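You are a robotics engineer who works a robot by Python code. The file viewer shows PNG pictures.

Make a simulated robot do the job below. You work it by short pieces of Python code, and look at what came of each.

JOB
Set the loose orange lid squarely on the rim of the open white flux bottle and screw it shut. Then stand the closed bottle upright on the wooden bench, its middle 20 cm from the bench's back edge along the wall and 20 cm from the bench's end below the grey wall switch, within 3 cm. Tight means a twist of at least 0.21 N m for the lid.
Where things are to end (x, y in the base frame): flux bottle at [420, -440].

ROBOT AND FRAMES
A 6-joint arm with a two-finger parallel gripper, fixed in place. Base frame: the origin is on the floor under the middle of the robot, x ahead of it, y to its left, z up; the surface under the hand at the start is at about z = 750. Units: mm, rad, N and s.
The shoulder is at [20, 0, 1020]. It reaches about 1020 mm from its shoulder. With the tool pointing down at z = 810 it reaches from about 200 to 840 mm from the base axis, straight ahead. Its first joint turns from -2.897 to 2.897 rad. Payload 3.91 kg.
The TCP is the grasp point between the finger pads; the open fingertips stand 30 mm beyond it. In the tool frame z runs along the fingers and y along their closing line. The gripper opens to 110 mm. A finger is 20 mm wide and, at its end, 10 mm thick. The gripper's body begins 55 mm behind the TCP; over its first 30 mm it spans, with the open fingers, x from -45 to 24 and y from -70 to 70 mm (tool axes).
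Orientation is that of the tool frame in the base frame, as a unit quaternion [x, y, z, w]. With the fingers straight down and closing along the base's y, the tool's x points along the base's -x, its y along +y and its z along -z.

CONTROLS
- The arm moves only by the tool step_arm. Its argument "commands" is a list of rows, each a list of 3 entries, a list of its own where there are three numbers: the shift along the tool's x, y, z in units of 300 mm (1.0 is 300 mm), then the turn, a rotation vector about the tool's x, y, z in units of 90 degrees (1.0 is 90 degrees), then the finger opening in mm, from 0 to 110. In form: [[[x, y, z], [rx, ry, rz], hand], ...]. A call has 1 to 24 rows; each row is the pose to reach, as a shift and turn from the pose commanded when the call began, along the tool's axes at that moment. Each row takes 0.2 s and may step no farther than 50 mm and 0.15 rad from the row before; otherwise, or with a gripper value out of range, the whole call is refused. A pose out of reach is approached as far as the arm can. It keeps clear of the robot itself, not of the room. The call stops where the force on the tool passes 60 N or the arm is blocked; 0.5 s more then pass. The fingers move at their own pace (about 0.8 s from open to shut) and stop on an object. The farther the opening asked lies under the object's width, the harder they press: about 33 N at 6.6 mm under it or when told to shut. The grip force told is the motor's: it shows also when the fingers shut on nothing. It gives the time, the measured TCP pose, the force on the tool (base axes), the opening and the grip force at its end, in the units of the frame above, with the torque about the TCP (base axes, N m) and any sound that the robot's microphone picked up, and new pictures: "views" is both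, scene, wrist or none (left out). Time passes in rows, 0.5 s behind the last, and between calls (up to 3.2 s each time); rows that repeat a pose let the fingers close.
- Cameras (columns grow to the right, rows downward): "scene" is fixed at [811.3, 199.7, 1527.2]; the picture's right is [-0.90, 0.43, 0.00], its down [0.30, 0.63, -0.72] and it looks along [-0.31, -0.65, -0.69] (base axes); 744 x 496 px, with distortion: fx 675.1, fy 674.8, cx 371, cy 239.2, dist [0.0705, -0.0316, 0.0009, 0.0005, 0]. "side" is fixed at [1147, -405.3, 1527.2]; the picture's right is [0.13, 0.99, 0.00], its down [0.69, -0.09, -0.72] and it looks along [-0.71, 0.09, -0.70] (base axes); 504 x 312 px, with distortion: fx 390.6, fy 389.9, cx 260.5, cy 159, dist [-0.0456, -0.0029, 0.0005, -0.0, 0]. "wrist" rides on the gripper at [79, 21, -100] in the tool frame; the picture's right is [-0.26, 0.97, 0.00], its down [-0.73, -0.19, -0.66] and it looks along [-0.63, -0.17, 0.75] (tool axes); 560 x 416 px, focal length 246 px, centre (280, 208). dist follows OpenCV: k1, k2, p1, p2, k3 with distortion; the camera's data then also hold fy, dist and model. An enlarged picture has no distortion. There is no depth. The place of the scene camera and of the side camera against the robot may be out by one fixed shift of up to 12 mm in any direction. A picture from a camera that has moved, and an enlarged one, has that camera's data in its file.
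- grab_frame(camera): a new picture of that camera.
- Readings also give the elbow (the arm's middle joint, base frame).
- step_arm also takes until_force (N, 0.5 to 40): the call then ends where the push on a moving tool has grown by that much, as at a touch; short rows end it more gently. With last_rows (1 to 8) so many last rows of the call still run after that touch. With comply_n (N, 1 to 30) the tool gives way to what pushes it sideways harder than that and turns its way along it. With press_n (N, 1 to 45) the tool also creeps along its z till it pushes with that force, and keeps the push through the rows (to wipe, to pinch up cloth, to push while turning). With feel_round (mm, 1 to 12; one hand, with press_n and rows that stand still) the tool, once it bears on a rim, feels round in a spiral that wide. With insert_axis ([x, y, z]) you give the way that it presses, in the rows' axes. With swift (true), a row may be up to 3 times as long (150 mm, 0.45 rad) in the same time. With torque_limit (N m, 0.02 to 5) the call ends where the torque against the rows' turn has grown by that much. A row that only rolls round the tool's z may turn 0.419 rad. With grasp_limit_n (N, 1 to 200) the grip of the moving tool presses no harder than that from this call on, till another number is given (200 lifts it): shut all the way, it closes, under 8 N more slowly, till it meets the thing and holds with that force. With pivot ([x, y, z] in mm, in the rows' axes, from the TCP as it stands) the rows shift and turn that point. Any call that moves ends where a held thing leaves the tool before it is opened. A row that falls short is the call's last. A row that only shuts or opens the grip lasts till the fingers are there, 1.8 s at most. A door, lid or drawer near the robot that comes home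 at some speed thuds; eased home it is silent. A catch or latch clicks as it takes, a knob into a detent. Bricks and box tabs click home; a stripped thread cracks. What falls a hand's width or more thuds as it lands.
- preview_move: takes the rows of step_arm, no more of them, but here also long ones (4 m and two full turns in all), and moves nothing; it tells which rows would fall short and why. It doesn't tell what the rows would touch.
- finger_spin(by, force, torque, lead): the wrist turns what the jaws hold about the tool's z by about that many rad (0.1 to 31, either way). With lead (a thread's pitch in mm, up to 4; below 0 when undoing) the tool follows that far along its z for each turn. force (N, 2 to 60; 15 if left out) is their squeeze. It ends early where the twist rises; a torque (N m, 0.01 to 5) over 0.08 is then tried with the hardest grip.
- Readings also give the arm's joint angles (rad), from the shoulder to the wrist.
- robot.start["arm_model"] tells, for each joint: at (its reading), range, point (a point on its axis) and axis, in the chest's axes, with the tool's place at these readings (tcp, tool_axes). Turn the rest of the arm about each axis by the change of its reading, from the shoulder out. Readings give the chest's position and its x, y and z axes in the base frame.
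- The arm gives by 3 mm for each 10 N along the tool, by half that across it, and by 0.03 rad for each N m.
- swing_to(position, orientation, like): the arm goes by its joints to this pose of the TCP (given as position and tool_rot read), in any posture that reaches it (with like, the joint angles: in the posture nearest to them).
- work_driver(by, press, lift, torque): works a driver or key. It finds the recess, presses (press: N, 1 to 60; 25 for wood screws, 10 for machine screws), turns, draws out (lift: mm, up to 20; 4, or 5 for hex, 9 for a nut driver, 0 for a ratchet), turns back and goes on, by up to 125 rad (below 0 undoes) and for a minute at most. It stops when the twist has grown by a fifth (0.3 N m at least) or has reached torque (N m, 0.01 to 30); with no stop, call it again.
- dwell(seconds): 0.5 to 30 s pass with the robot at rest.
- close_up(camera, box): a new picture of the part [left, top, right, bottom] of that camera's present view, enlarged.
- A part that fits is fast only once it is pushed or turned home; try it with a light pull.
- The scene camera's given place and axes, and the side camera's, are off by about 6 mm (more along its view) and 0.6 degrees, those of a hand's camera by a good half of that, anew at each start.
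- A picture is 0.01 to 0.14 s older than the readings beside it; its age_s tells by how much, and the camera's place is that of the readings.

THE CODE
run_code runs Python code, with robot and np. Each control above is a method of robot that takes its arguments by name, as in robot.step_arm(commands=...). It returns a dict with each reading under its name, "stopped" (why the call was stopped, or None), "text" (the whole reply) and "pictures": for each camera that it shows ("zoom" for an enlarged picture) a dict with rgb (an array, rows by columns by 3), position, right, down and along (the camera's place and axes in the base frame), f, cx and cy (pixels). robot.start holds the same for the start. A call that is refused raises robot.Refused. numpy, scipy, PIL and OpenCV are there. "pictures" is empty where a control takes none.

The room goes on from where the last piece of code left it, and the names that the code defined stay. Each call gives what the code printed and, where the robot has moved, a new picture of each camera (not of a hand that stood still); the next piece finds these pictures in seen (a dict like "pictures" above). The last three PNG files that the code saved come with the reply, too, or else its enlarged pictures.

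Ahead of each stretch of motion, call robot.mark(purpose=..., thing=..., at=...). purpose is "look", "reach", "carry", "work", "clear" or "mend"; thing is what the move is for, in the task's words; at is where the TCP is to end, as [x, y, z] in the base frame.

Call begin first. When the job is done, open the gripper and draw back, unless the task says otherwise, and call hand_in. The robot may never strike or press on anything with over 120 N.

Request:
begin()

```text
The code runs in /workdir/runs/start0.
time: 0.0
position: [442.4, -169.3, 1098.3]
tool_rot: [0.0, 1.0, 0.0, 0.001]
ft_force: [-0.5, -0.5, 0.4]
moment: [0.02, -0.02, 0.02]
grip_width: 110.3
grasp_force: 0.0
joint angles: [0.38, 0.251, 0.0, 1.576, 0.0, 1.312, -0.38]
elbow: [89.7, -28.7, 1431.5]
chest position: [0.4, -1.1, 1020.7]
chest axes: [[1.0, 0.0, 0.0], [0.0, 1.0, 0.0], [0.0, 0.0, 1.0]]
at 0 s; pictures: scene, wrist, side
```

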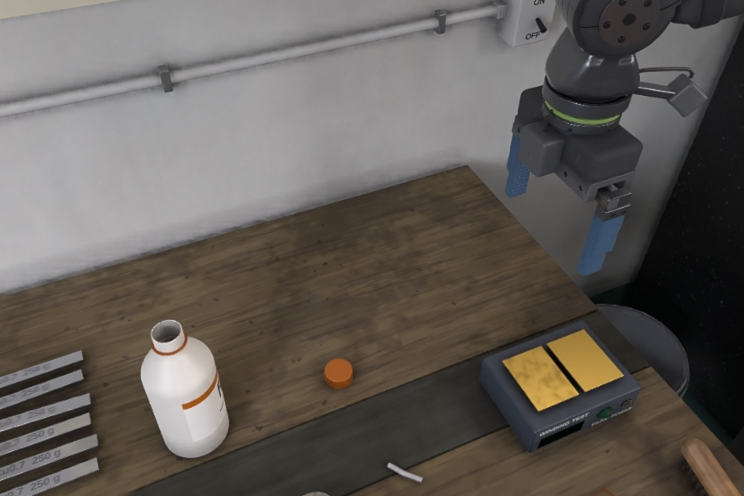

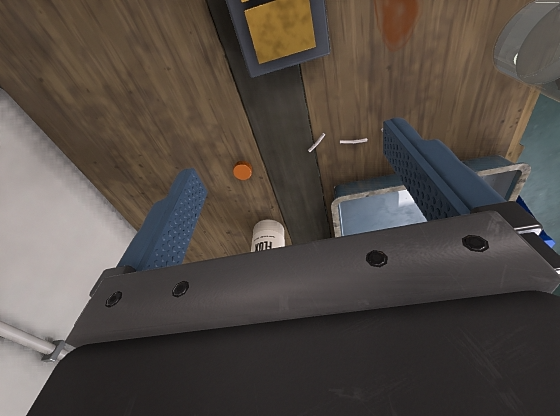

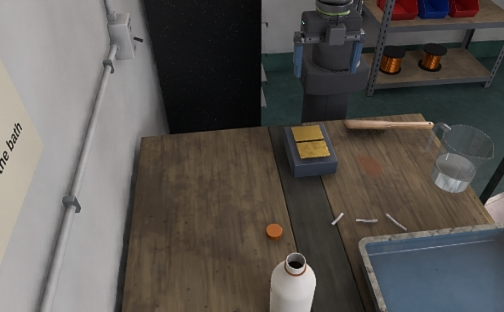

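```python
import numpy as np, cv2
from PIL import Image
s=robot.start
print(s.keys())
for k,v in s.items():
    if k!='pictures': print(k, v)
for c,p in s['pictures'].items():
    print(c,{k:(v if k!='rgb' else v.shape) for k,v in p.items()})
z1=robot.close_up(camera='scene',box=[110,300,270,470])
z2=robot.close_up(camera='scene',box=[300,345,380,405])
z3=robot.close_up(camera='side',box=[250,212,330,312])
for z in (z1,z2,z3):
    print({k:(v if k!='rgb' else v.shape) for k,v in z['pictures']['zoom'].items()})
```

```text
dict_keys(['stopped', 'text', 'time', 'position', 'tool_rot', 'ft_force', 'moment', 'grip_width', 'grasp_force', 'joint angles', 'elbow', 'chest position', 'chest axes', 'pictures', 'arm_model'])
stopped None
text time: 0.0
position: [442.4, -169.3, 1098.3]
tool_rot: [0.0, 1.0, 0.0, 0.001]
ft_force: [-0.5, -0.5, 0.4]
moment: [0.02, -0.02, 0.02]
grip_width: 110.3
grasp_force: 0.0
joint angles: [0.38, 0.251, 0.0, 1.576, 0.0, 1.312, -0.38]
elbow: [89.7, -28.7, 1431.5]
chest position: [0.4, -1.1, 1020.7]
chest axes: [[1.0, 0.0, 0.0], [0.0, 1.0, 0.0], [0.0, 0.0, 1.0]]
time 0.0
position [442.4, -169.3, 1098.3]
tool_rot [0.0, 1.0, 0.0, 0.001]
ft_force [-0.5, -0.5, 0.4]
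moment [0.02, -0.02, 0.02]
grip_width 110.3
grasp_force 0.0
joint angles [0.38, 0.251, 0.0, 1.576, 0.0, 1.312, -0.38]
elbow [89.7, -28.7, 1431.5]
chest position [0.4, -1.1, 1020.7]
chest axes [[1.0, 0.0, 0.0], [0.0, 1.0, 0.0], [0.0, 0.0, 1.0]]
arm_model {'at': [0.37996, 0.25185, 0.0, 1.57568, -0.00017, 1.31319, -0.38013], 'range': [[-2.86234, 2.86234], [-1.46608, 2.05949], [0.0, 0.0], [0.03491, 2.6529], [-2.86234, 2.86234], [-2.00713, 2.00713], [-3.00197, 3.00197]], 'point': [[20.0, 0.0, -170.0], [20.0, 0.0, 0.0], [49.2, -11.6, 122.0], [90.2, -28.0, 414.2], [198.1, -71.1, 352.7], [442.4, -168.7, 283.6], [442.5, -168.7, 213.6]], 'axis': [[0.0, 0.0, -1.0], [0.3709, 0.9287, 0.0], [0.0, 0.0, 0.0], [0.3709, 0.9287, 0.0], [0.8982, -0.3587, -0.2539], [0.3708, 0.9287, -0.0002], [0.0007, -0.0005, -1.0]], 'slides': [False, False, False, False, False, False, False], 'tcp': [442.6, -168.8, 78.6], 'tool_axes': [[-1.0, -0.0003, -0.0007], [-0.0003, 1.0, -0.0005], [0.0007, -0.0005, -1.0]]}
scene {'position': array([ 811.3,  199.7, 1527.2]), 'right': array([-0.9049,  0.4257,  0.    ]), 'down': array([ 0.2955,  0.6283, -0.7197]), 'along': array([-0.3063, -0.6512, -0.6943]), 'f': 675.1, 'cx': 371.0, 'cy': 239.2, 'fy': 674.8, 'dist': array([ 0.0705, -0.0316,  0.0009,  0.0005,  0.    ]), 'model': 'radial', 'age_s': 0.109, 'rgb': (496, 744, 3)}
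wrist {'position': array([ 363.9, -147.3, 1198.7]), 'right': array([ 0.258 ,  0.9662, -0.0011]), 'down': array([ 0.7296, -0.1941,  0.6558]), 'along': array([ 0.6334, -0.17  , -0.755 ]), 'f': 245.8, 'cx': 280.0, 'cy': 208.0, 'age_s': 0.032, 'rgb': (416, 560, 3)}
side {'position': array([1147. , -405.3, 1527.2]), 'right': array([0.1293, 0.9916, 0.    ]), 'down': array([ 0.691 , -0.0901, -0.7172]), 'along': array([-0.7112,  0.0928, -0.6968]), 'f': 390.6, 'cx': 260.5, 'cy': 159.0, 'fy': 389.9, 'dist': array([-0.0456, -0.0029,  0.0005, -0.    ,  0.    ]), 'model': 'radial', 'age_s': 0.082, 'rgb': (312, 504, 3)}
{'position': array([ 811.3,  199.7, 1527.2]), 'right': array([-0.9049,  0.4257,  0.    ]), 'down': array([ 0.2955,  0.6283, -0.7197]), 'along': array([-0.3063, -0.6512, -0.6943]), 'f': 2004.6, 'cx': 904.2, 'cy': -178.6, 'age_s': 0.109, 'rgb': (500, 744, 3)}
{'position': array([ 811.3,  199.7, 1527.2]), 'right': array([-0.9049,  0.4257,  0.    ]), 'down': array([ 0.2955,  0.6283, -0.7197]), 'along': array([-0.3063, -0.6512, -0.6943]), 'f': 5679.7, 'cx': 632.1, 'cy': -888.3, 'age_s': 0.109, 'rgb': (500, 744, 3)}
{'position': array([1147. , -405.3, 1527.2]), 'right': array([0.1293, 0.9916, 0.    ]), 'down': array([ 0.691 , -0.0901, -0.7172]), 'along': array([-0.7112,  0.0928, -0.6968]), 'f': 1204.4, 'cx': 160.0, 'cy': -164.1, 'age_s': 0.082, 'rgb': (313, 504, 3)}
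at 0 s; pictures: 002_zoom.png, 003_zoom.png, 004_zoom.png
```

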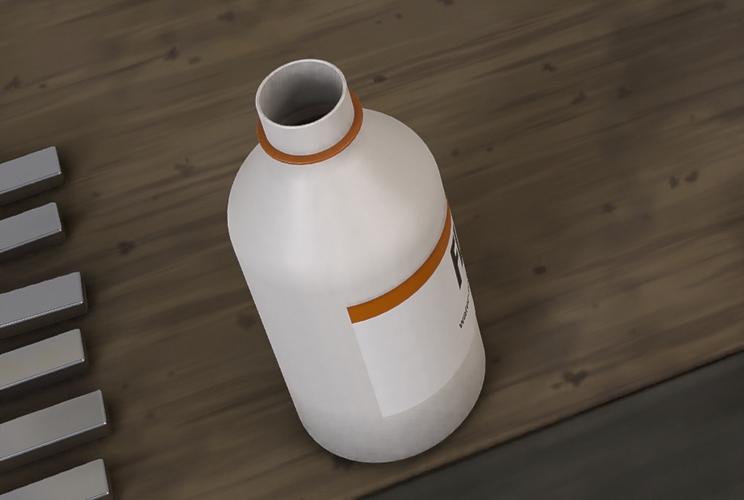

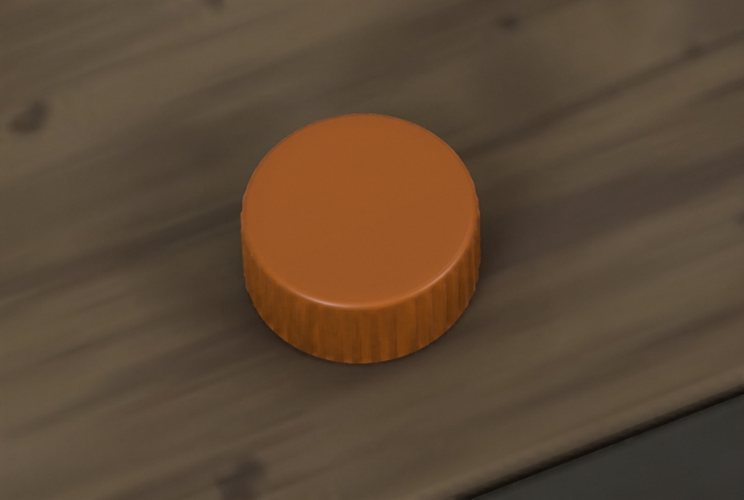

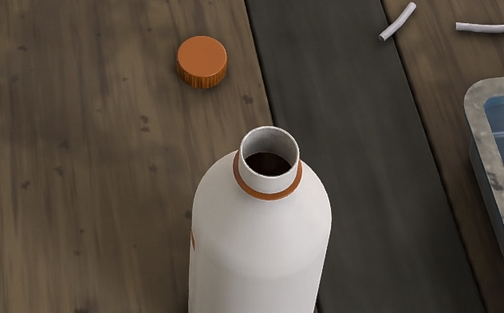

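```python
from scipy.spatial.transform import Rotation as R
from scipy.optimize import least_squares
def ray(p,u,v):
    f=p['f']; fy=p.get('fy',f)
    if 'dist' in p and p['dist'] is not None:
        K=np.array([[f,0,p['cx']],[0,fy,p['cy']],[0,0,1]])
        x,y=cv2.undistortPoints(np.array([[[u,v]]],float),K,np.array(p['dist'],float))[0,0]
    else:
        x,y=(u-p['cx'])/f,(v-p['cy'])/fy
    d=np.array(p['along'])+x*np.array(p['right'])+y*np.array(p['down'])
    return np.array(p['position'],float),d/np.linalg.norm(d)
def onz(p,u,v,z):
    o,d=ray(p,u,v); return o+d*(z-o[2])/d[2]
def tri(*rs):
    A=np.zeros((3,3));b=np.zeros(3)
    for o,d in rs:
        M=np.eye(3)-np.outer(d,d);A+=M;b+=M@o
    x=np.linalg.solve(A,b)
    return x,[np.linalg.norm(np.cross(x-o,d)) for o,d in rs]
def proj(p,X):
    X=np.atleast_2d(X)-np.array(p['position'])
    x=X@np.array(p['right']);y=X@np.array(p['down']);z=X@np.array(p['along'])
    x=x/z;y=y/z
    if 'dist' in p:
        k1,k2,p1,p2,k3=p['dist'];r2=x*x+y*y;k=1+k1*r2+k2*r2**2+k3*r2**3
        x,y=x*k+2*p1*x*y+p2*(r2+2*x*x),y*k+p1*(r2+2*y*y)+2*p2*x*y
    return np.c_[p['cx']+p['f']*x,p['cy']+p.get('fy',p['f'])*y]
np.set_printoptions(precision=2,suppress=True)
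P=s['pictures']; Z1,Z2,Z3=[z['pictures']['zoom'] for z in (z1,z2,z3)]
print('lid top',tri(ray(Z2,360,210),ray(Z3,202,57)))
print('lid top 3',tri(ray(Z2,360,210),ray(Z3,202,57),ray(P['wrist'],242,171.5)))
print('neck top',tri(ray(Z1,301.5,93),ray(Z3,269.5,152)))
for uv in [(467,165),(0,294),(600,306),(744,472)]: print(onz(P['scene'],*uv,750))
for uv in [(141,137),(122,311),(421,113)]: print(onz(P['side'],*uv,750))
z4=robot.close_up(camera='scene',box=[135,308,201,364])
z5=robot.close_up(camera='side',box=[275,247,317,283])
z6=robot.close_up(camera='wrist',box=[215,150,305,260])
```

```text
lid top (array([ 621.16, -302.67,  770.19]), [np.float64(3.6415405966890146), np.float64(3.6415405966890577)])
lid top 3 (array([ 616.57, -301.79,  761.96]), [np.float64(6.744350857078348), np.float64(4.4668068727310635), np.float64(5.939226671925634)])
neck top (array([ 814.29, -301.96,  956.23]), [np.float64(1.4865452219406237), np.float64(1.4865452219404693)])
[ 221.29 -633.64  750.  ]
[1024.25 -659.83  750.  ]
[ 220.33 -253.98  750.  ]
[234.67  25.12 750.  ]
[ 211.04 -650.31  750.  ]
[ 762.45 -642.4   750.  ]
[206.41 248.83 750.  ]
at 0 s; pictures: 005_zoom.png, 006_zoom.png, 007_zoom.png
```

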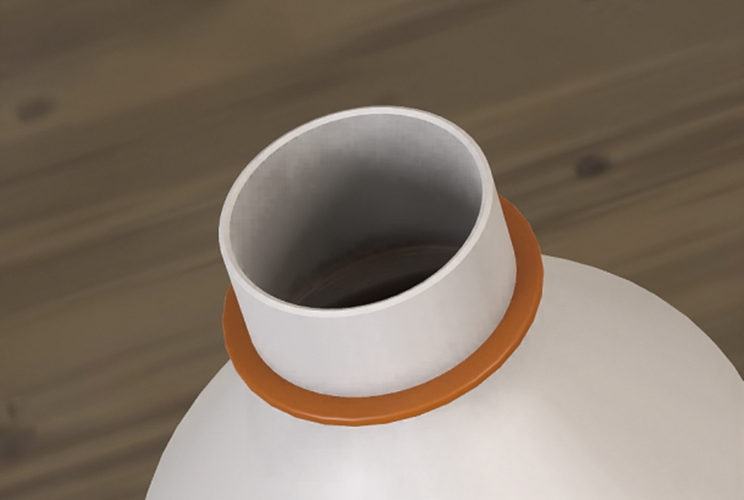

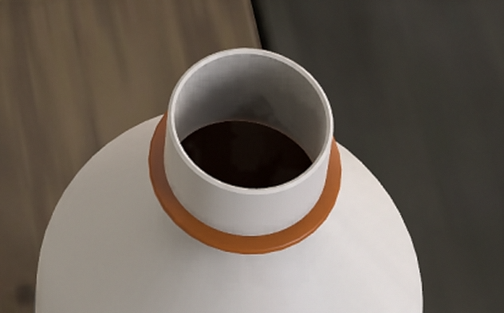

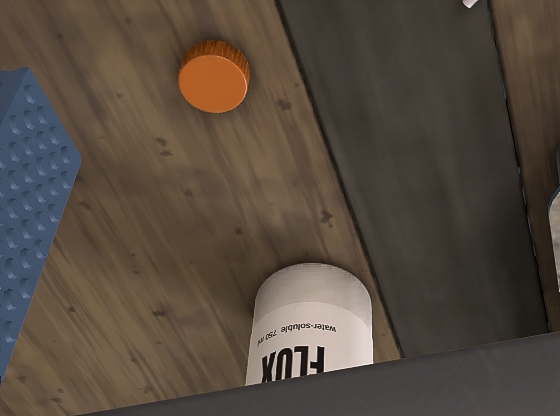

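```python
Z4,Z5,Z6=[z['pictures']['zoom'] for z in (z4,z5,z6)]
def fitcirc(obs,x0,fix=None):
    # obs: list of (pic, pts) ; horizontal circle
    def res(q):
        z=q[2] if fix is None else fix
        r=[]
        for p,pts in obs:
            for u,v in pts:
                X=onz(p,u,v,z); r.append(np.hypot(X[0]-q[0],X[1]-q[1])-q[3])
        return r
    o=least_squares(res,x0); 
    if fix is not None:o.x[2]=fix
    return o.x,np.std(o.fun)
rim4=[(219,233),(380,106),(496,190),(330,317),(260,298),(440,285),(270,146),(460,130)]
rim5=[(167,115),(248,48),(334,125),(255,194),(190,70),(312,75),(195,174),(312,172)]
print('rim',fitcirc([(Z4,rim4),(Z5,rim5)],[814,-302,956,16]))
c4=fitcirc([(Z4,rim4)],[814,-302,956,16],fix=956)[0];c5=fitcirc([(Z5,rim5)],[814,-302,956,16],fix=956)[0]
print(c4,c5)
def fitzr(p,pts,c,z0,r0,fixr=None):
    def res(q): return [np.hypot(*(onz(p,u,v,q[0])[:2]-c[:2]))-(q[1] if fixr is None else fixr) for u,v in pts]
    o=least_squares(res,[z0,r0]);return o.x,np.std(o.fun)
print('neck base',fitzr(Z4,[(355,396),(280,376),(460,365),(510,300)],c4,940,16,c4[3]))
print('collar',fitzr(Z4,[(222,325),(355,426),(543,275),(480,385),(260,395),(520,212)],c4,940,19))
print('collar',fitzr(Z5,[(149,165),(245,254),(341,175),(185,232),(310,233)],c5,940,19))
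print('base',fitzr(Z1,[(380,462),(320,443),(450,435),(484,375)],c4,750,42))
lt=[(241,215),(360,113),(479,205),(355,308),(275,143),(445,140),(275,280),(445,277)]
cl=fitcirc([(Z2,lt)],[620,-302,766,19],fix=766);print('lid',cl)
print('lid bottom',fitzr(Z2,[(360,363),(290,345),(440,337)],cl[0],750,19,cl[0][3]))

R0=R.from_quat([0,1,0,0])
cmd={'p':np.array(s['position'],float),'R':R.from_quat(s['tool_rot'])}
def row(p,Rr,g,base=None):
    b=base or cmd
    d=b['R'].inv().apply(np.array(p,float)-b['p'])/300
    rv=(b['R'].inv()*Rr).as_rotvec()/(np.pi/2)
    return [d.tolist(),rv.tolist(),float(g)]
def ori(yaw,lean=0):
    return R.from_euler('z',yaw,degrees=True)*R.from_euler('y',-lean,degrees=True)*R0
print(ori(-21,20).as_matrix())
print(robot.preview_move(commands=[row([814,-302,985],ori(-21,0),60)])['text'])
print(robot.preview_move(commands=[row([806,-299,972],ori(-21,20),60)])['text'])
print(robot.preview_move(commands=[row([785,-291,1040],ori(-21,20),60)])['text'])
z7=robot.close_up(camera='scene',box=[480,120,660,290])
z8=robot.close_up(camera='side',box=[280,20,380,90])
```

```text
rim (array([ 813.99, -301.58,  955.92,   16.01]), np.float64(1.330528901841638))
[ 815.52 -300.71  956.     15.98] [ 812.38 -302.47  956.     15.95]
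neck base (array([940.84,  16.  ]), np.float64(0.2368155682735459))
collar (array([939.22,  18.99]), np.float64(0.30560145029890395))
collar (array([938.94,  18.78]), np.float64(0.13172802473634668))
base (array([762.56,  38.83]), np.float64(1.0642022692379194))
lid (array([ 623.24, -302.91,  766.  ,   18.99]), np.float64(0.14738790105671234))
lid bottom (array([750.66,  19.  ]), np.float64(0.10372262804715145))
[[-0.88  0.36  0.32]
 [ 0.34  0.93 -0.12]
 [-0.34 -0.   -0.94]]
would fall short: row 1 (row 1: joint 3 at its end (1 is at the shoulder); short by 52.0 mm and 0.035 rad; no clear posture reaches the last pose from here; it does with the tool turned by [-0.192, -0.489, 0.0] rad about the base axes)
every row is in reach
every row is in reach
at 0 s; pictures: scene, wrist, side, 011_zoom.png, 012_zoom.png
```

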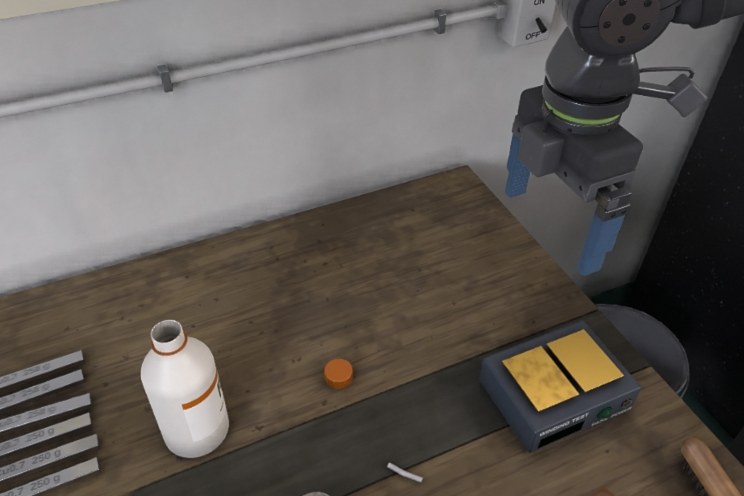

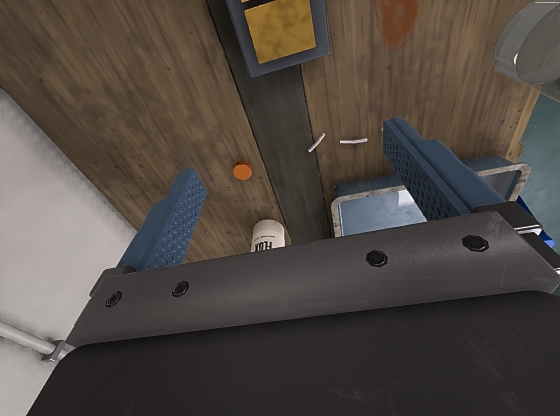

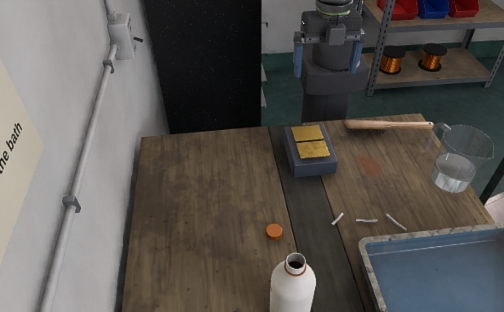

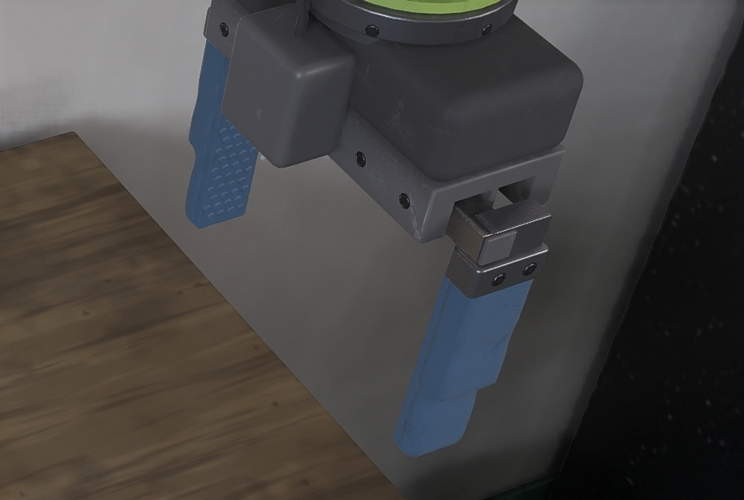

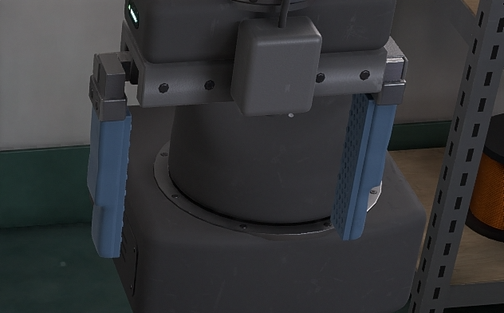

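```python
Z7,Z8=[z['pictures']['zoom'] for z in (z7,z8)]
def tips(p,Rr,g):
    out=[]
    for sy in(-1,1):
        for x,y in[(-10,0),(10,0),(10,10),(-10,10)]:
            out.append(np.array(p)+Rr.apply([x,sy*(g/2+y),30]))
    return np.array(out)
def draw(p,pts,name,sc=1,col=(255,0,0),r=2):
    im=cv2.resize(np.ascontiguousarray(p['rgb']),None,fx=sc,fy=sc,interpolation=cv2.INTER_CUBIC)
    for u,v in proj(p,pts): cv2.circle(im,(int(round((u+.5)*sc-.5)),int(round((v+.5)*sc-.5))),r,col,-1)
    Image.fromarray(im).save(name)
T=tips(s['position'],R.from_quat(s['tool_rot']),110.3)
draw(Z7,T,'a.png');draw(Z8,T,'b.png',2);draw(P['wrist'],T,'c.png',2)
```

```text
at 0 s; pictures: a.png, b.png, c.png
```

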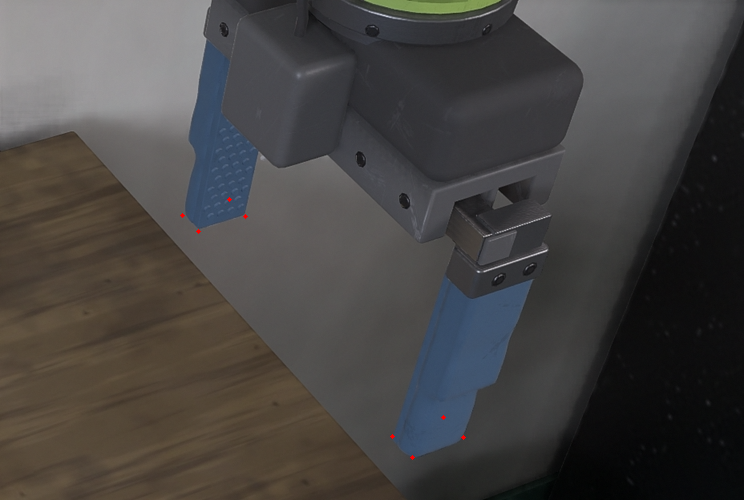

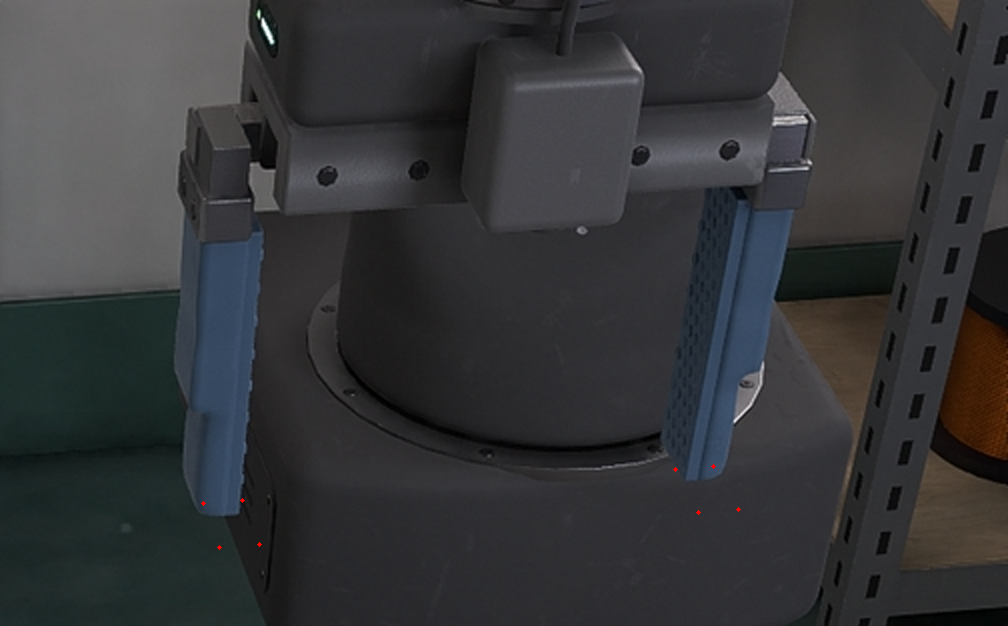

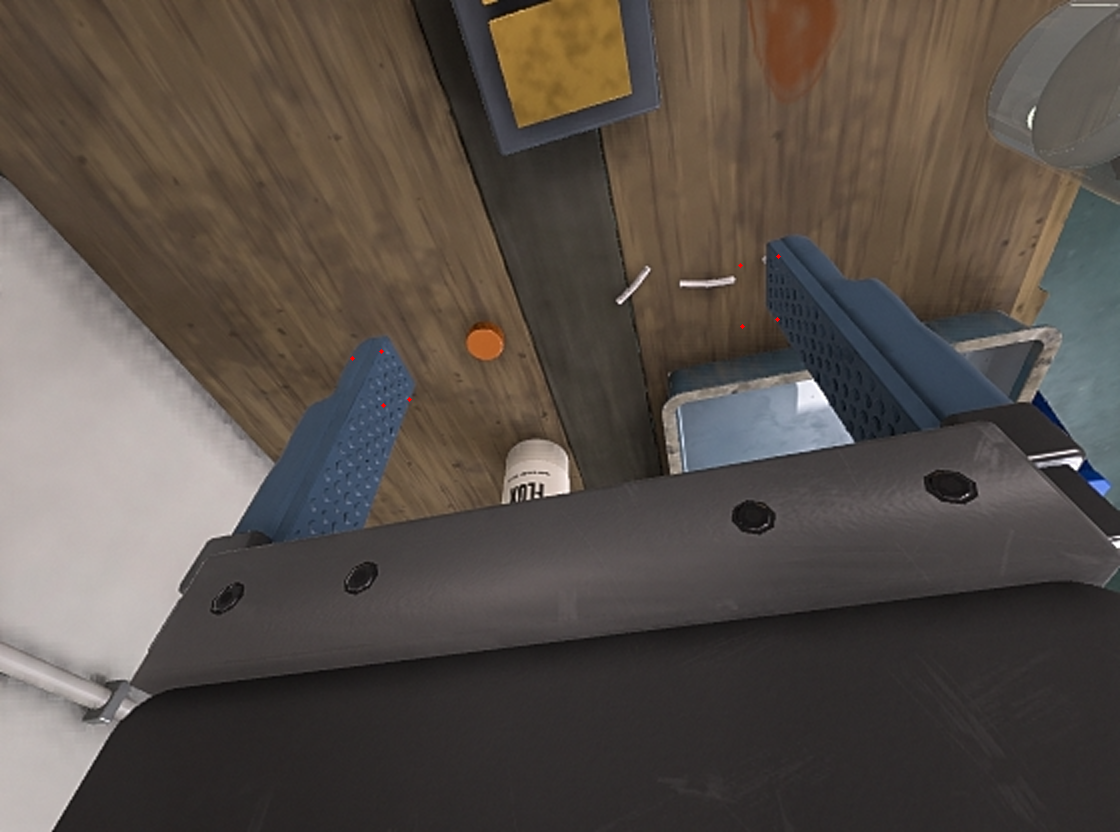

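```python
from scipy.spatial.transform import Slerp
from math import comb
log=[]
def show(r):
    print(r['text'] if 'text' in r else r)
def plan(p,Rr,g,n,ctrl=(),g0=None,gspan=(0,1),rspan=(0,1)):
    pts=[cmd['p']]+[np.array(c,float) for c in ctrl]+[np.array(p,float)]
    k=len(pts)-1
    tt=np.linspace(0,1,400)
    C=sum(np.outer(comb(k,i)*tt**i*(1-tt)**(k-i),pts[i]) for i in range(k+1))
    L=np.r_[0,np.cumsum(np.linalg.norm(np.diff(C,axis=0),axis=1))]
    sl=Slerp([0,1],R.concatenate([cmd['R'],Rr]))
    g0=cmd.get('g',110) if g0 is None else g0
    rows=[];out=[]
    for i in range(1,n+1):
        u=0.5-0.5*np.cos(np.pi*i/n)
        q=np.array([np.interp(u*L[-1],L,C[:,j]) for j in range(3)]) if L[-1]>1e-6 else C[-1]
        ur=np.clip((u-rspan[0])/(rspan[1]-rspan[0]),0,1)
        ug=np.clip((u-gspan[0])/(gspan[1]-gspan[0]),0,1)
        rows.append(row(q,sl(ur),g0+(g-g0)*ug));out.append(q)
    return rows,np.array(out)
def go(p,Rr,g,n,ctrl=(),g0=None,gspan=(0,1),rspan=(0,1),extra=(),**kw):
    rows,_=plan(p,Rr,g,n,ctrl,g0,gspan,rspan)
    for ge in extra: rows.append(row(p,Rr,ge))
    r=robot.step_arm(commands=rows,**kw)
    cmd['g']=rows[-1][2]
    if r['stopped'] or 'press_n' in kw or 'comply_n' in kw:
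        cmd['p']=np.array(r['position'],float);cmd['R']=R.from_quat(r['tool_rot'])
    else:
        cmd['p']=np.array(p,float);cmd['R']=Rr
    log.append(r);show(r);return r
Rb=ori(-21,20); zb=Rb.apply([0,0,1])
grasp=np.array([814,-302,950])-25*zb
pre=grasp-45*zb
robot.mark(purpose='reach',thing='flux bottle',at=pre.tolist())
r=go(pre,Rb,66,14,ctrl=[pre-90*zb])
r1=r
```

```text
time: 3.5
position: [791.9, -294.6, 1014.7]
tool_rot: [0.178, 0.969, -0.032, 0.171]
ft_force: [-0.1, -0.3, -0.3]
moment: [0.0, 0.0, 0.02]
grip_width: 64.9
grasp_force: 0.1
joint angles: [0.365, 1.082, 0.0, 0.503, -0.002, 1.21, 0.0]
elbow: [351.6, -127.2, 1245.2]
joints allow a turn about the tool's z of: [2.967, -2.967]
chest position: [0.4, -1.1, 1020.7]
chest axes: [[1.0, 0.0, 0.0], [0.0, 1.0, 0.0], [0.0, 0.0, 1.0]]
at 4 s; pictures: scene, wrist, side
```

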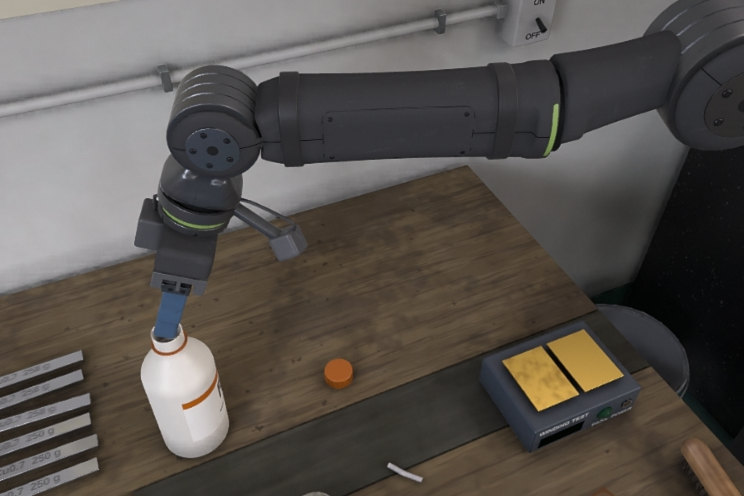

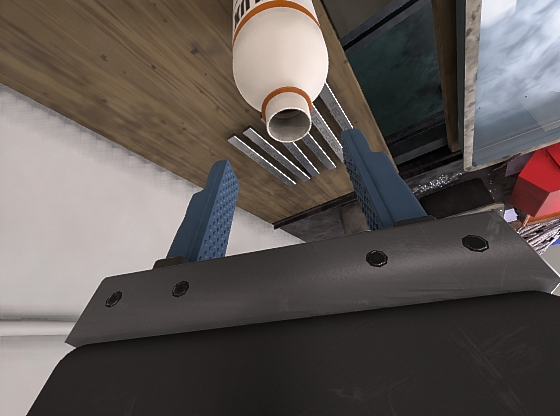

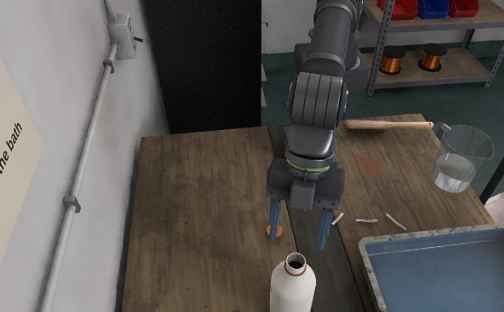

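```python
P1=dict(seen)
def zoom(c,b): return robot.close_up(camera=c,box=b)['pictures']['zoom']
A1=zoom('scene',[125,285,215,365]);B1=zoom('side',[255,215,345,285]);W1=zoom('wrist',[200,70,380,200])
T1=tips(r1['position'],R.from_quat(r1['tool_rot']),r1['grip_width'])
def circ(c,r,n=24):
    a=np.linspace(0,2*np.pi,n,endpoint=False);return np.c_[c[0]+r*np.cos(a),c[1]+r*np.sin(a),np.full(n,c[2])]
pts=np.r_[T1,circ([814,-301.6,956],16)]
draw(A1,pts,'a.png');draw(B1,pts,'b.png',2);draw(W1,pts,'c.png',2)
```

```text
at 4 s; pictures: a.png, b.png, c.png
```

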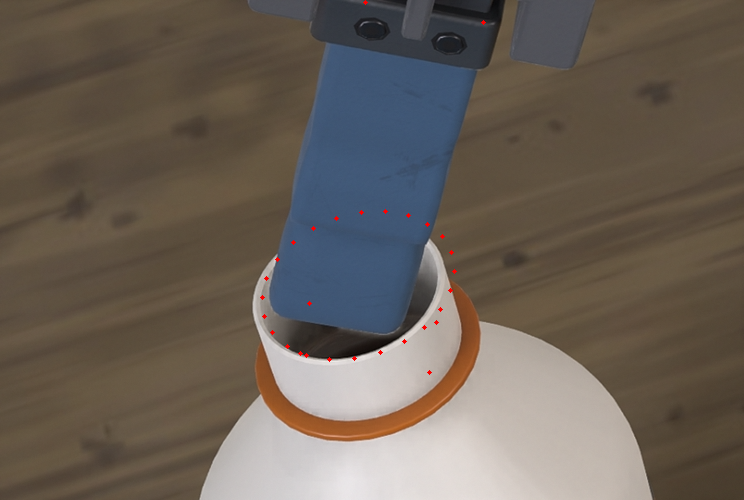

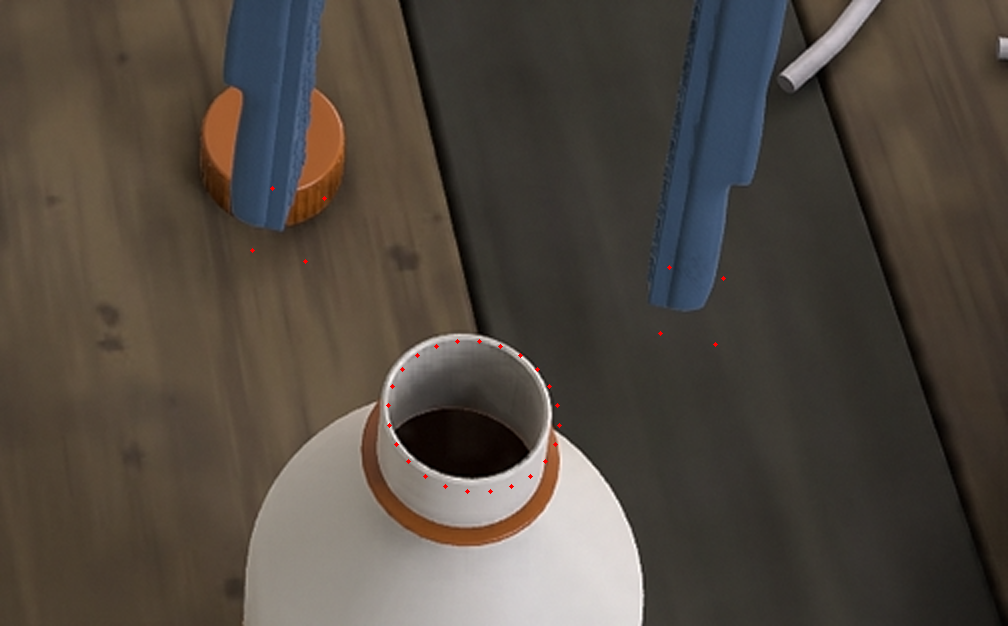

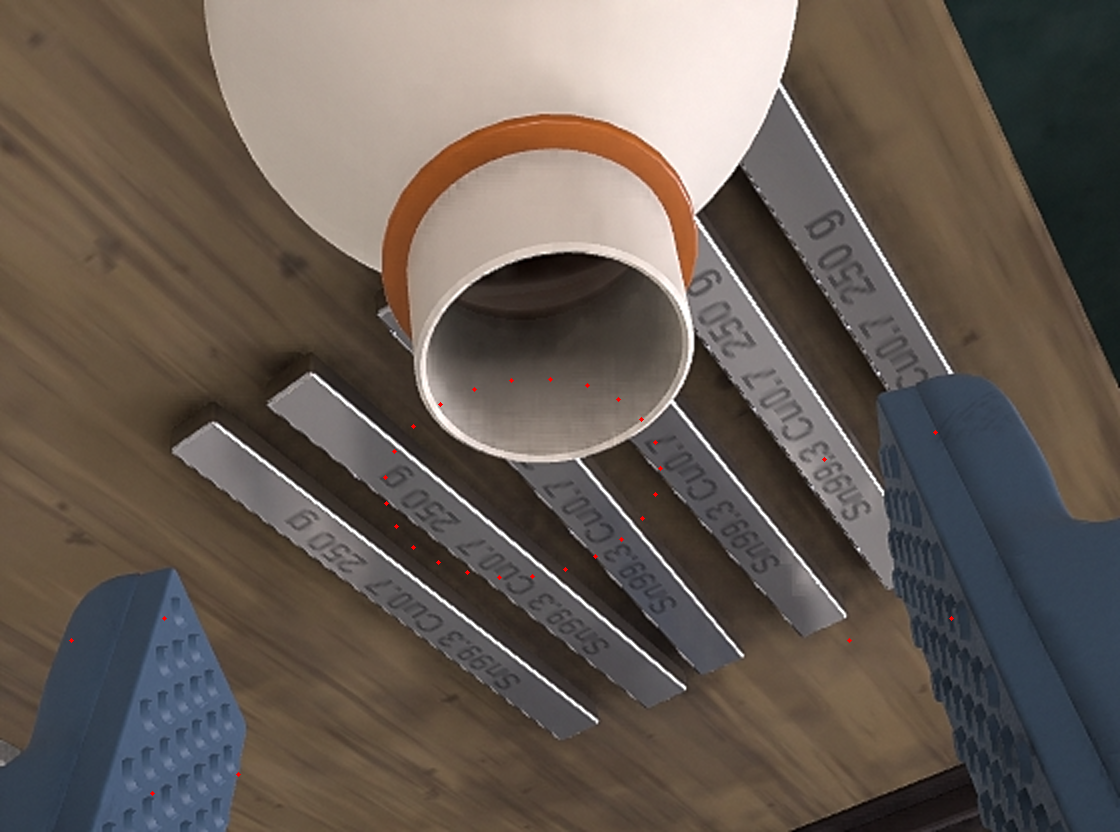

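```python
A2=zoom('scene',[470,310,650,460]);B2=zoom('side',[275,115,385,235]);A3=zoom('scene',[30,340,150,490])
```

```text
at 4 s; pictures: 019_zoom.png, 020_zoom.png, 021_zoom.png
```

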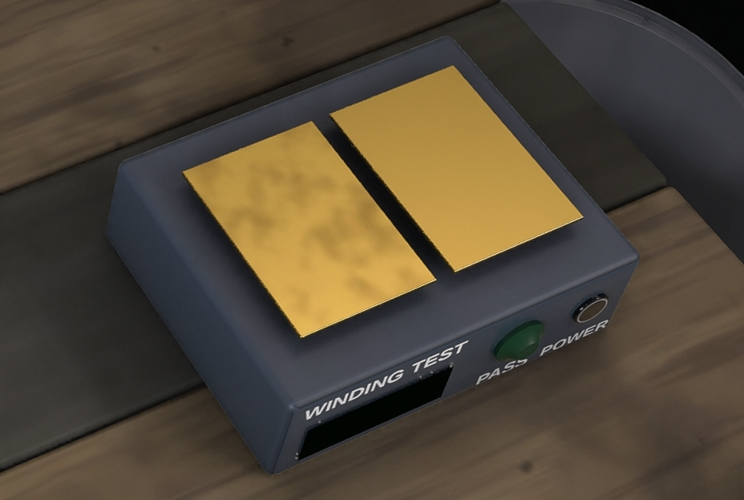

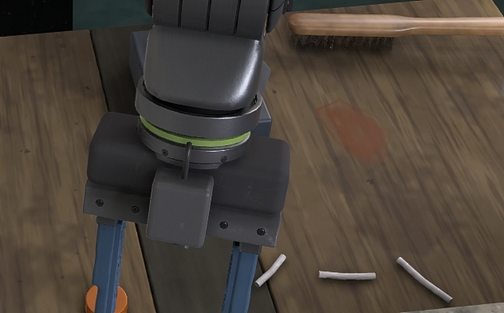

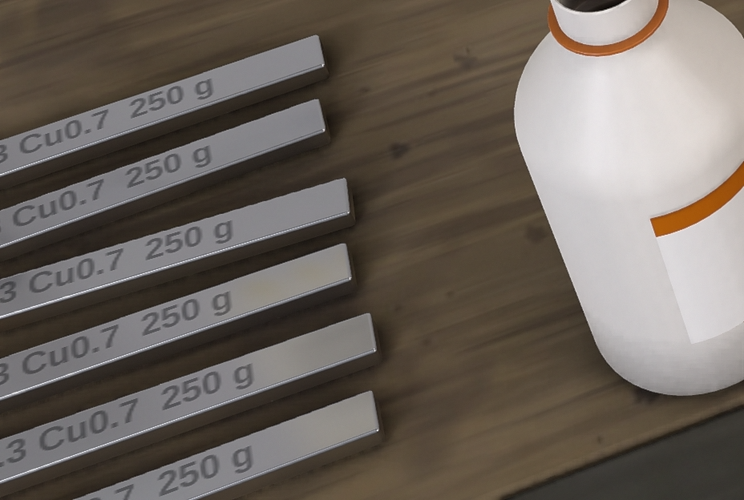

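```python
def h(u,v): return ((u+.5)/2-.5,(v+.5)/2-.5)
def corr(p,q):
    # q: shift and rotation in the camera's own axes
    M=np.c_[p['right'],p['down'],p['along']]
    M2=M@R.from_rotvec(q[3:6]).as_matrix()
    o=dict(p);o['position']=np.array(p['position'])+M@q[:3];o['right'],o['down'],o['along']=M2.T
    return o
def tp(r,x,sy,y,z=30): return np.array(r['position'])+R.from_quat(r['tool_rot']).apply([x,sy*(r['grip_width']/2+y),z])
S,D,W=0,1,2
known=[(W,W1,h(174,568),tp(r1,10,-1,0),.5),(W,W1,h(246,722),tp(r1,-10,-1,0),.7),(W,W1,h(878,396),tp(r1,10,1,0),.5),(W,W1,h(890,570),tp(r1,-10,1,0),1.5),
(W,P['wrist'],h(387,338),tp(s,10,-1,0),.7),(W,P['wrist'],h(415,385),tp(s,-10,-1,0),.9),(W,P['wrist'],h(767,244),tp(s,10,1,0),.7),(W,P['wrist'],h(768,310),tp(s,-10,1,0),1.5),
(S,Z7,(199,229),tp(s,-10,-1,0),1),(S,Z7,(245,214),tp(s,10,-1,0),1),(S,Z7,(413,458),tp(s,-10,1,10),1),(S,Z7,(461,441),tp(s,10,1,10),1),
(S,A1,(268,320),tp(r1,-10,1,10),1),(S,A1,(398,338),tp(r1,10,1,10),1),
(D,Z8,h(240,515),tp(s,-10,-1,0),1),(D,Z8,h(686,480),tp(s,-10,1,0),1),(D,B1,h(284,231),tp(r1,-10,-1,0),.7),(D,B1,h(649,304),tp(r1,-10,1,0),.7)]
feats=[[(S,A2,(182,173)),(W,P['wrist'],h(519,128)),(D,P['side'],(300.5,159.5))],
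[(S,A2,(302,337)),(W,P['wrist'],h(632,95)),(D,P['side'],(331,156.5))],
[(S,A2,(312,121)),(W,P['wrist'],h(488,19))],
[(S,A3,(318,35)),(W,W1,h(172,450))],[(S,A3,(323,65)),(W,W1,h(214,421))],[(S,A3,(319,99)),(W,W1,h(267,403))],[(S,A3,(324,130)),(W,W1,h(311,372))],
[(S,P['scene'],(389,464.5)),(D,B2,(258,285)),(W,P['wrist'],h(618,302))],[(S,P['scene'],(422,480)),(D,B2,(284,256)),(W,P['wrist'],h(648,268))],
[(D,B2,(319,274)),(W,P['wrist'],h(680,284))],[(D,B2,(375,276)),(W,P['wrist'],h(734,281))],
[(S,Z7,(73,131)),(D,P['side'],(141,137))]]
rimW=[h(*x) for x in [(413,365),(560,242),(694,335),(545,462),(460,277),(655,272),(450,433),(655,417)]]
circs=[[(S,Z4,rim4),(D,Z5,rim5),(W,W1,rimW)],
[(S,Z2,lt),(D,Z3,[(177,58),(202,35.5),(227,57),(202,78)]),(W,Z6,[(179,83),(213,55.5),(248,85),(214,113)])]]
circ0=[[814,-302,956,16],[621,-302,766,19]]
def BA():
    X0=[tri(*[ray(p,*uv) for c,p,uv in f])[0] for f in feats]
    def res(x):
        Q=x[:18].reshape(3,6);X=x[18:18+3*len(feats)].reshape(-1,3);C=x[18+3*len(feats):].reshape(-1,4)
        r=list((Q/np.array([[8,8,10,.008,.008,.008]]*2+[[4,4,5,.006,.006,.006]])).ravel())
        for c,p,uv,Y,sg in known:
            o,d=ray(corr(p,Q[c]),*uv);r+=list(np.cross(Y-o,d)/sg)
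        for f,Y in zip(feats,X):
            for c,p,uv in f:
                o,d=ray(corr(p,Q[c]),*uv);sg=np.hypot(.6,0.7*np.linalg.norm(Y-o)/p['f']);r+=list(np.cross(Y-o,d)/sg)
        for cc,q in zip(circs,C):
            for c,p,pts in cc:
                pc=corr(p,Q[c])
                for u,v in pts: r.append((np.hypot(*(onz(pc,u,v,q[2])[:2]-q[:2]))-q[3])/.8)
        return np.array(r)
    o=least_squares(res,np.r_[np.zeros(18),np.ravel(X0),np.ravel(circ0)],x_scale='jac',loss='soft_l1')
    x=o.x;Q=x[:18].reshape(3,6);X=x[18:18+3*len(feats)].reshape(-1,3);C=x[18+3*len(feats):].reshape(-1,4)
    print(np.c_[Q[:,:3],np.degrees(Q[:,3:])]);print(X);print(C);print('rms',np.sqrt(np.mean(o.fun**2)))
    print(np.linalg.norm(o.fun[18:18+3*len(known)].reshape(-1,3),axis=1))
    return Q,X,C
Q,X,C=BA()
print('neck base',fitzr(corr(Z4,Q[S]),[(355,396),(280,376),(460,365),(510,300)],C[0],940,16,C[0][3]))
print('neck base',fitzr(corr(W1,Q[W]),[h(550,149),h(450,190),h(640,182)],C[0],940,16,C[0][3]))
print('lid bottom',fitzr(corr(Z2,Q[S]),[(360,363),(290,345),(440,337)],C[1],750,19,C[1][3]))
```

```text
[[ 0.69  4.27  5.73  0.11  0.07 -0.97]
 [ 0.51  7.49  7.15  0.08  0.27  0.08]
 [-3.3   3.61  6.36 -0.1   0.06 -0.07]]
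[[ 432.84 -199.98  805.27]
 [ 433.44 -119.82  807.45]
 [ 372.33 -200.11  805.48]
 [ 924.59 -478.21  759.01]
 [ 924.89 -462.39  758.21]
 [ 928.72 -446.02  758.63]
 [ 929.04 -430.51  757.62]
 [ 612.75 -156.56  751.82]
 [ 584.56 -123.11  752.69]
 [ 608.51  -96.27  752.32]
 [ 618.29  -45.54  753.22]
 [ 217.05 -641.61  744.82]]
[[ 812.61 -299.33  946.85   15.9 ]
 [ 619.21 -299.59  764.44   18.9 ]]
rms 0.47566638662162714
[1.76 2.34 0.23 1.36 1.78 0.88 1.97 1.22 0.08 0.62 0.58 0.73 0.43 0.18
 0.88 0.34 1.27 0.53]
neck base (array([931.63,  16.  ]), np.float64(0.16895970248938857))
neck base (array([932.08,  16.  ]), np.float64(0.18885278018527224))
lid bottom (array([749.23,  19.  ]), np.float64(0.08088210948681622))
at 4 s; pictures: none, as the robot has not moved
```

```python
neck0=C[0].copy(); lid0=C[1].copy()
grasp=np.array([neck0[0],neck0[1]+0.6,941.8])-25*zb
robot.mark(purpose='reach',thing='flux bottle',at=grasp.tolist())
r=go(grasp,Rb,48,6,extra=[0,0,0])
r2=r
W2=zoom('wrist',[220,90,370,220]);B3=zoom('side',[262,225,332,290]);A4=zoom('scene',[125,300,215,390])
```

```text
time: 6.2
position: [805.3, -296.7, 965.8]
tool_rot: [0.178, 0.969, -0.032, 0.168]
ft_force: [-0.1, 0.5, 0.5]
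mean force: [-0.39, 0.3, -0.13]
moment: [0.07, 0.08, 0.0]
grip_width: 31.3
grasp_force: 32.4
joint angles: [0.361, 1.157, 0.0, 0.485, -0.003, 1.157, 0.005]
elbow: [367.6, -128.6, 1218.9]
joints allow a turn about the tool's z of: [2.967, -2.967]
chest position: [0.4, -1.1, 1020.7]
chest axes: [[1.0, 0.0, 0.0], [0.0, 1.0, 0.0], [0.0, 0.0, 1.0]]
at 6 s; pictures: scene, wrist, side, 023_zoom.png, 024_zoom.png, 025_zoom.png
```

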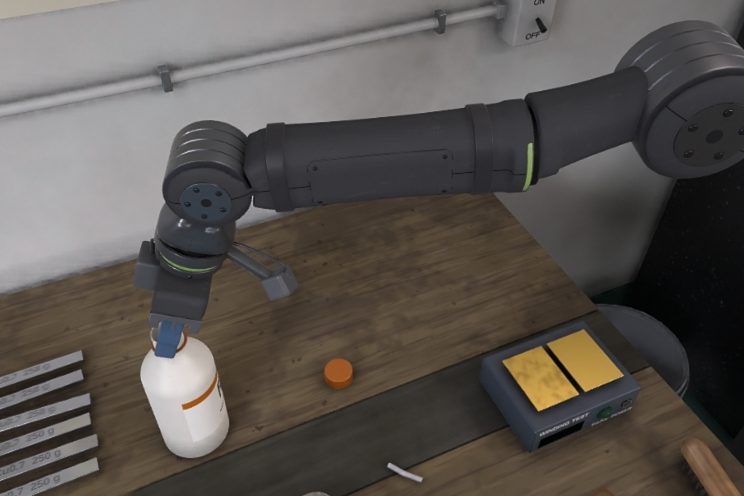

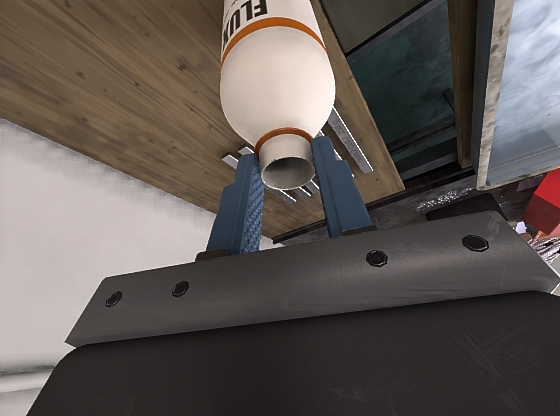

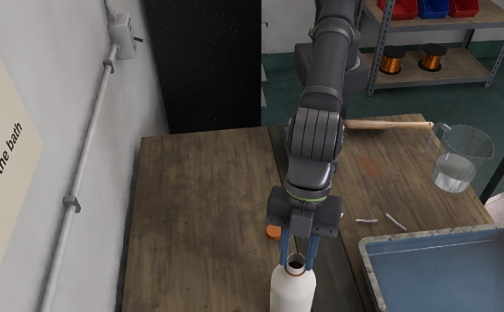

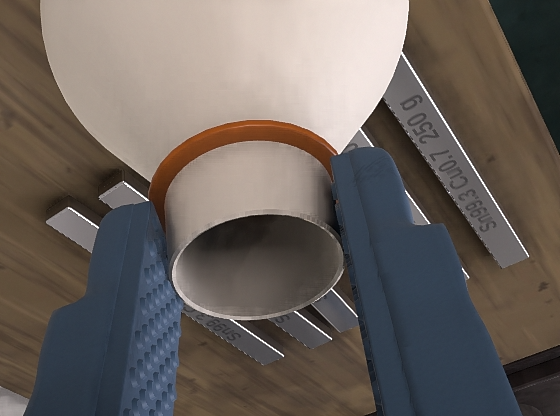

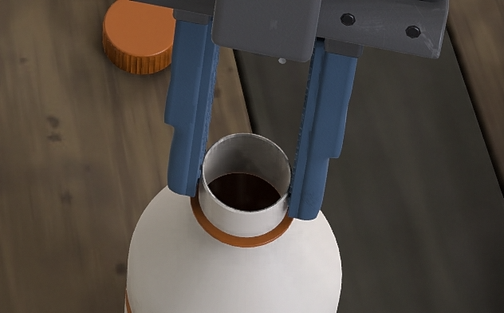

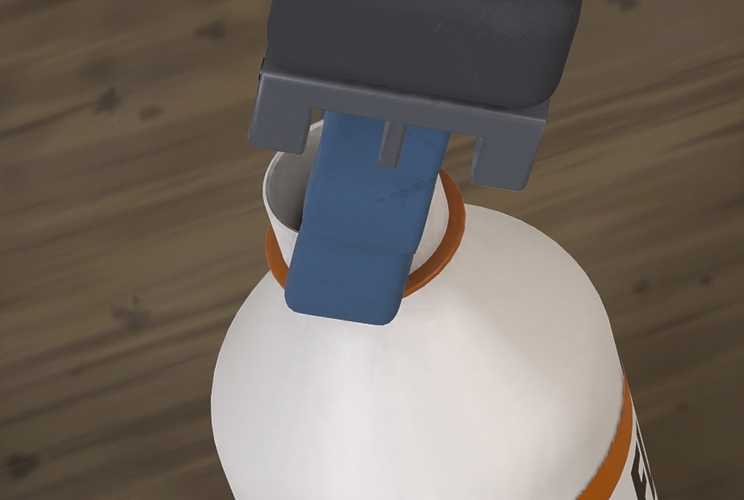

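```python
work=np.array([572,-468.0])
dst=grasp+np.r_[work-neck0[:2],0]
ctrl=[grasp+[0,0,55],dst+[0,0,55]]
rows,path=plan(dst,Rb,0,19,ctrl)
pv=robot.preview_move(commands=rows)['text'];print(pv)
assert 'every row' in pv
robot.mark(purpose='carry',thing='flux bottle',at=dst.tolist())
r=go(dst,Rb,0,19,ctrl=ctrl)
r3=r
W3=zoom('wrist',[220,90,370,220])
```

```text
every row is in reach
time: 10.3
position: [564.5, -464.8, 966.2]
tool_rot: [0.178, 0.969, -0.032, 0.168]
ft_force: [1.2, 0.5, -4.4]
moment: [0.02, 0.06, 0.01]
grip_width: 31.3
grasp_force: 32.6
joint angles: [0.742, 0.822, 0.0, 1.108, 0.157, 0.895, -0.456]
elbow: [231.5, -194.7, 1328.8]
joints allow a turn about the tool's z of: [3.316, -2.443]
chest position: [0.4, -1.1, 1020.7]
chest axes: [[1.0, 0.0, -0.0001], [0.0, 1.0, 0.0], [0.0001, 0.0, 1.0]]
at 10 s; pictures: scene, wrist, side, 029_zoom.png
```

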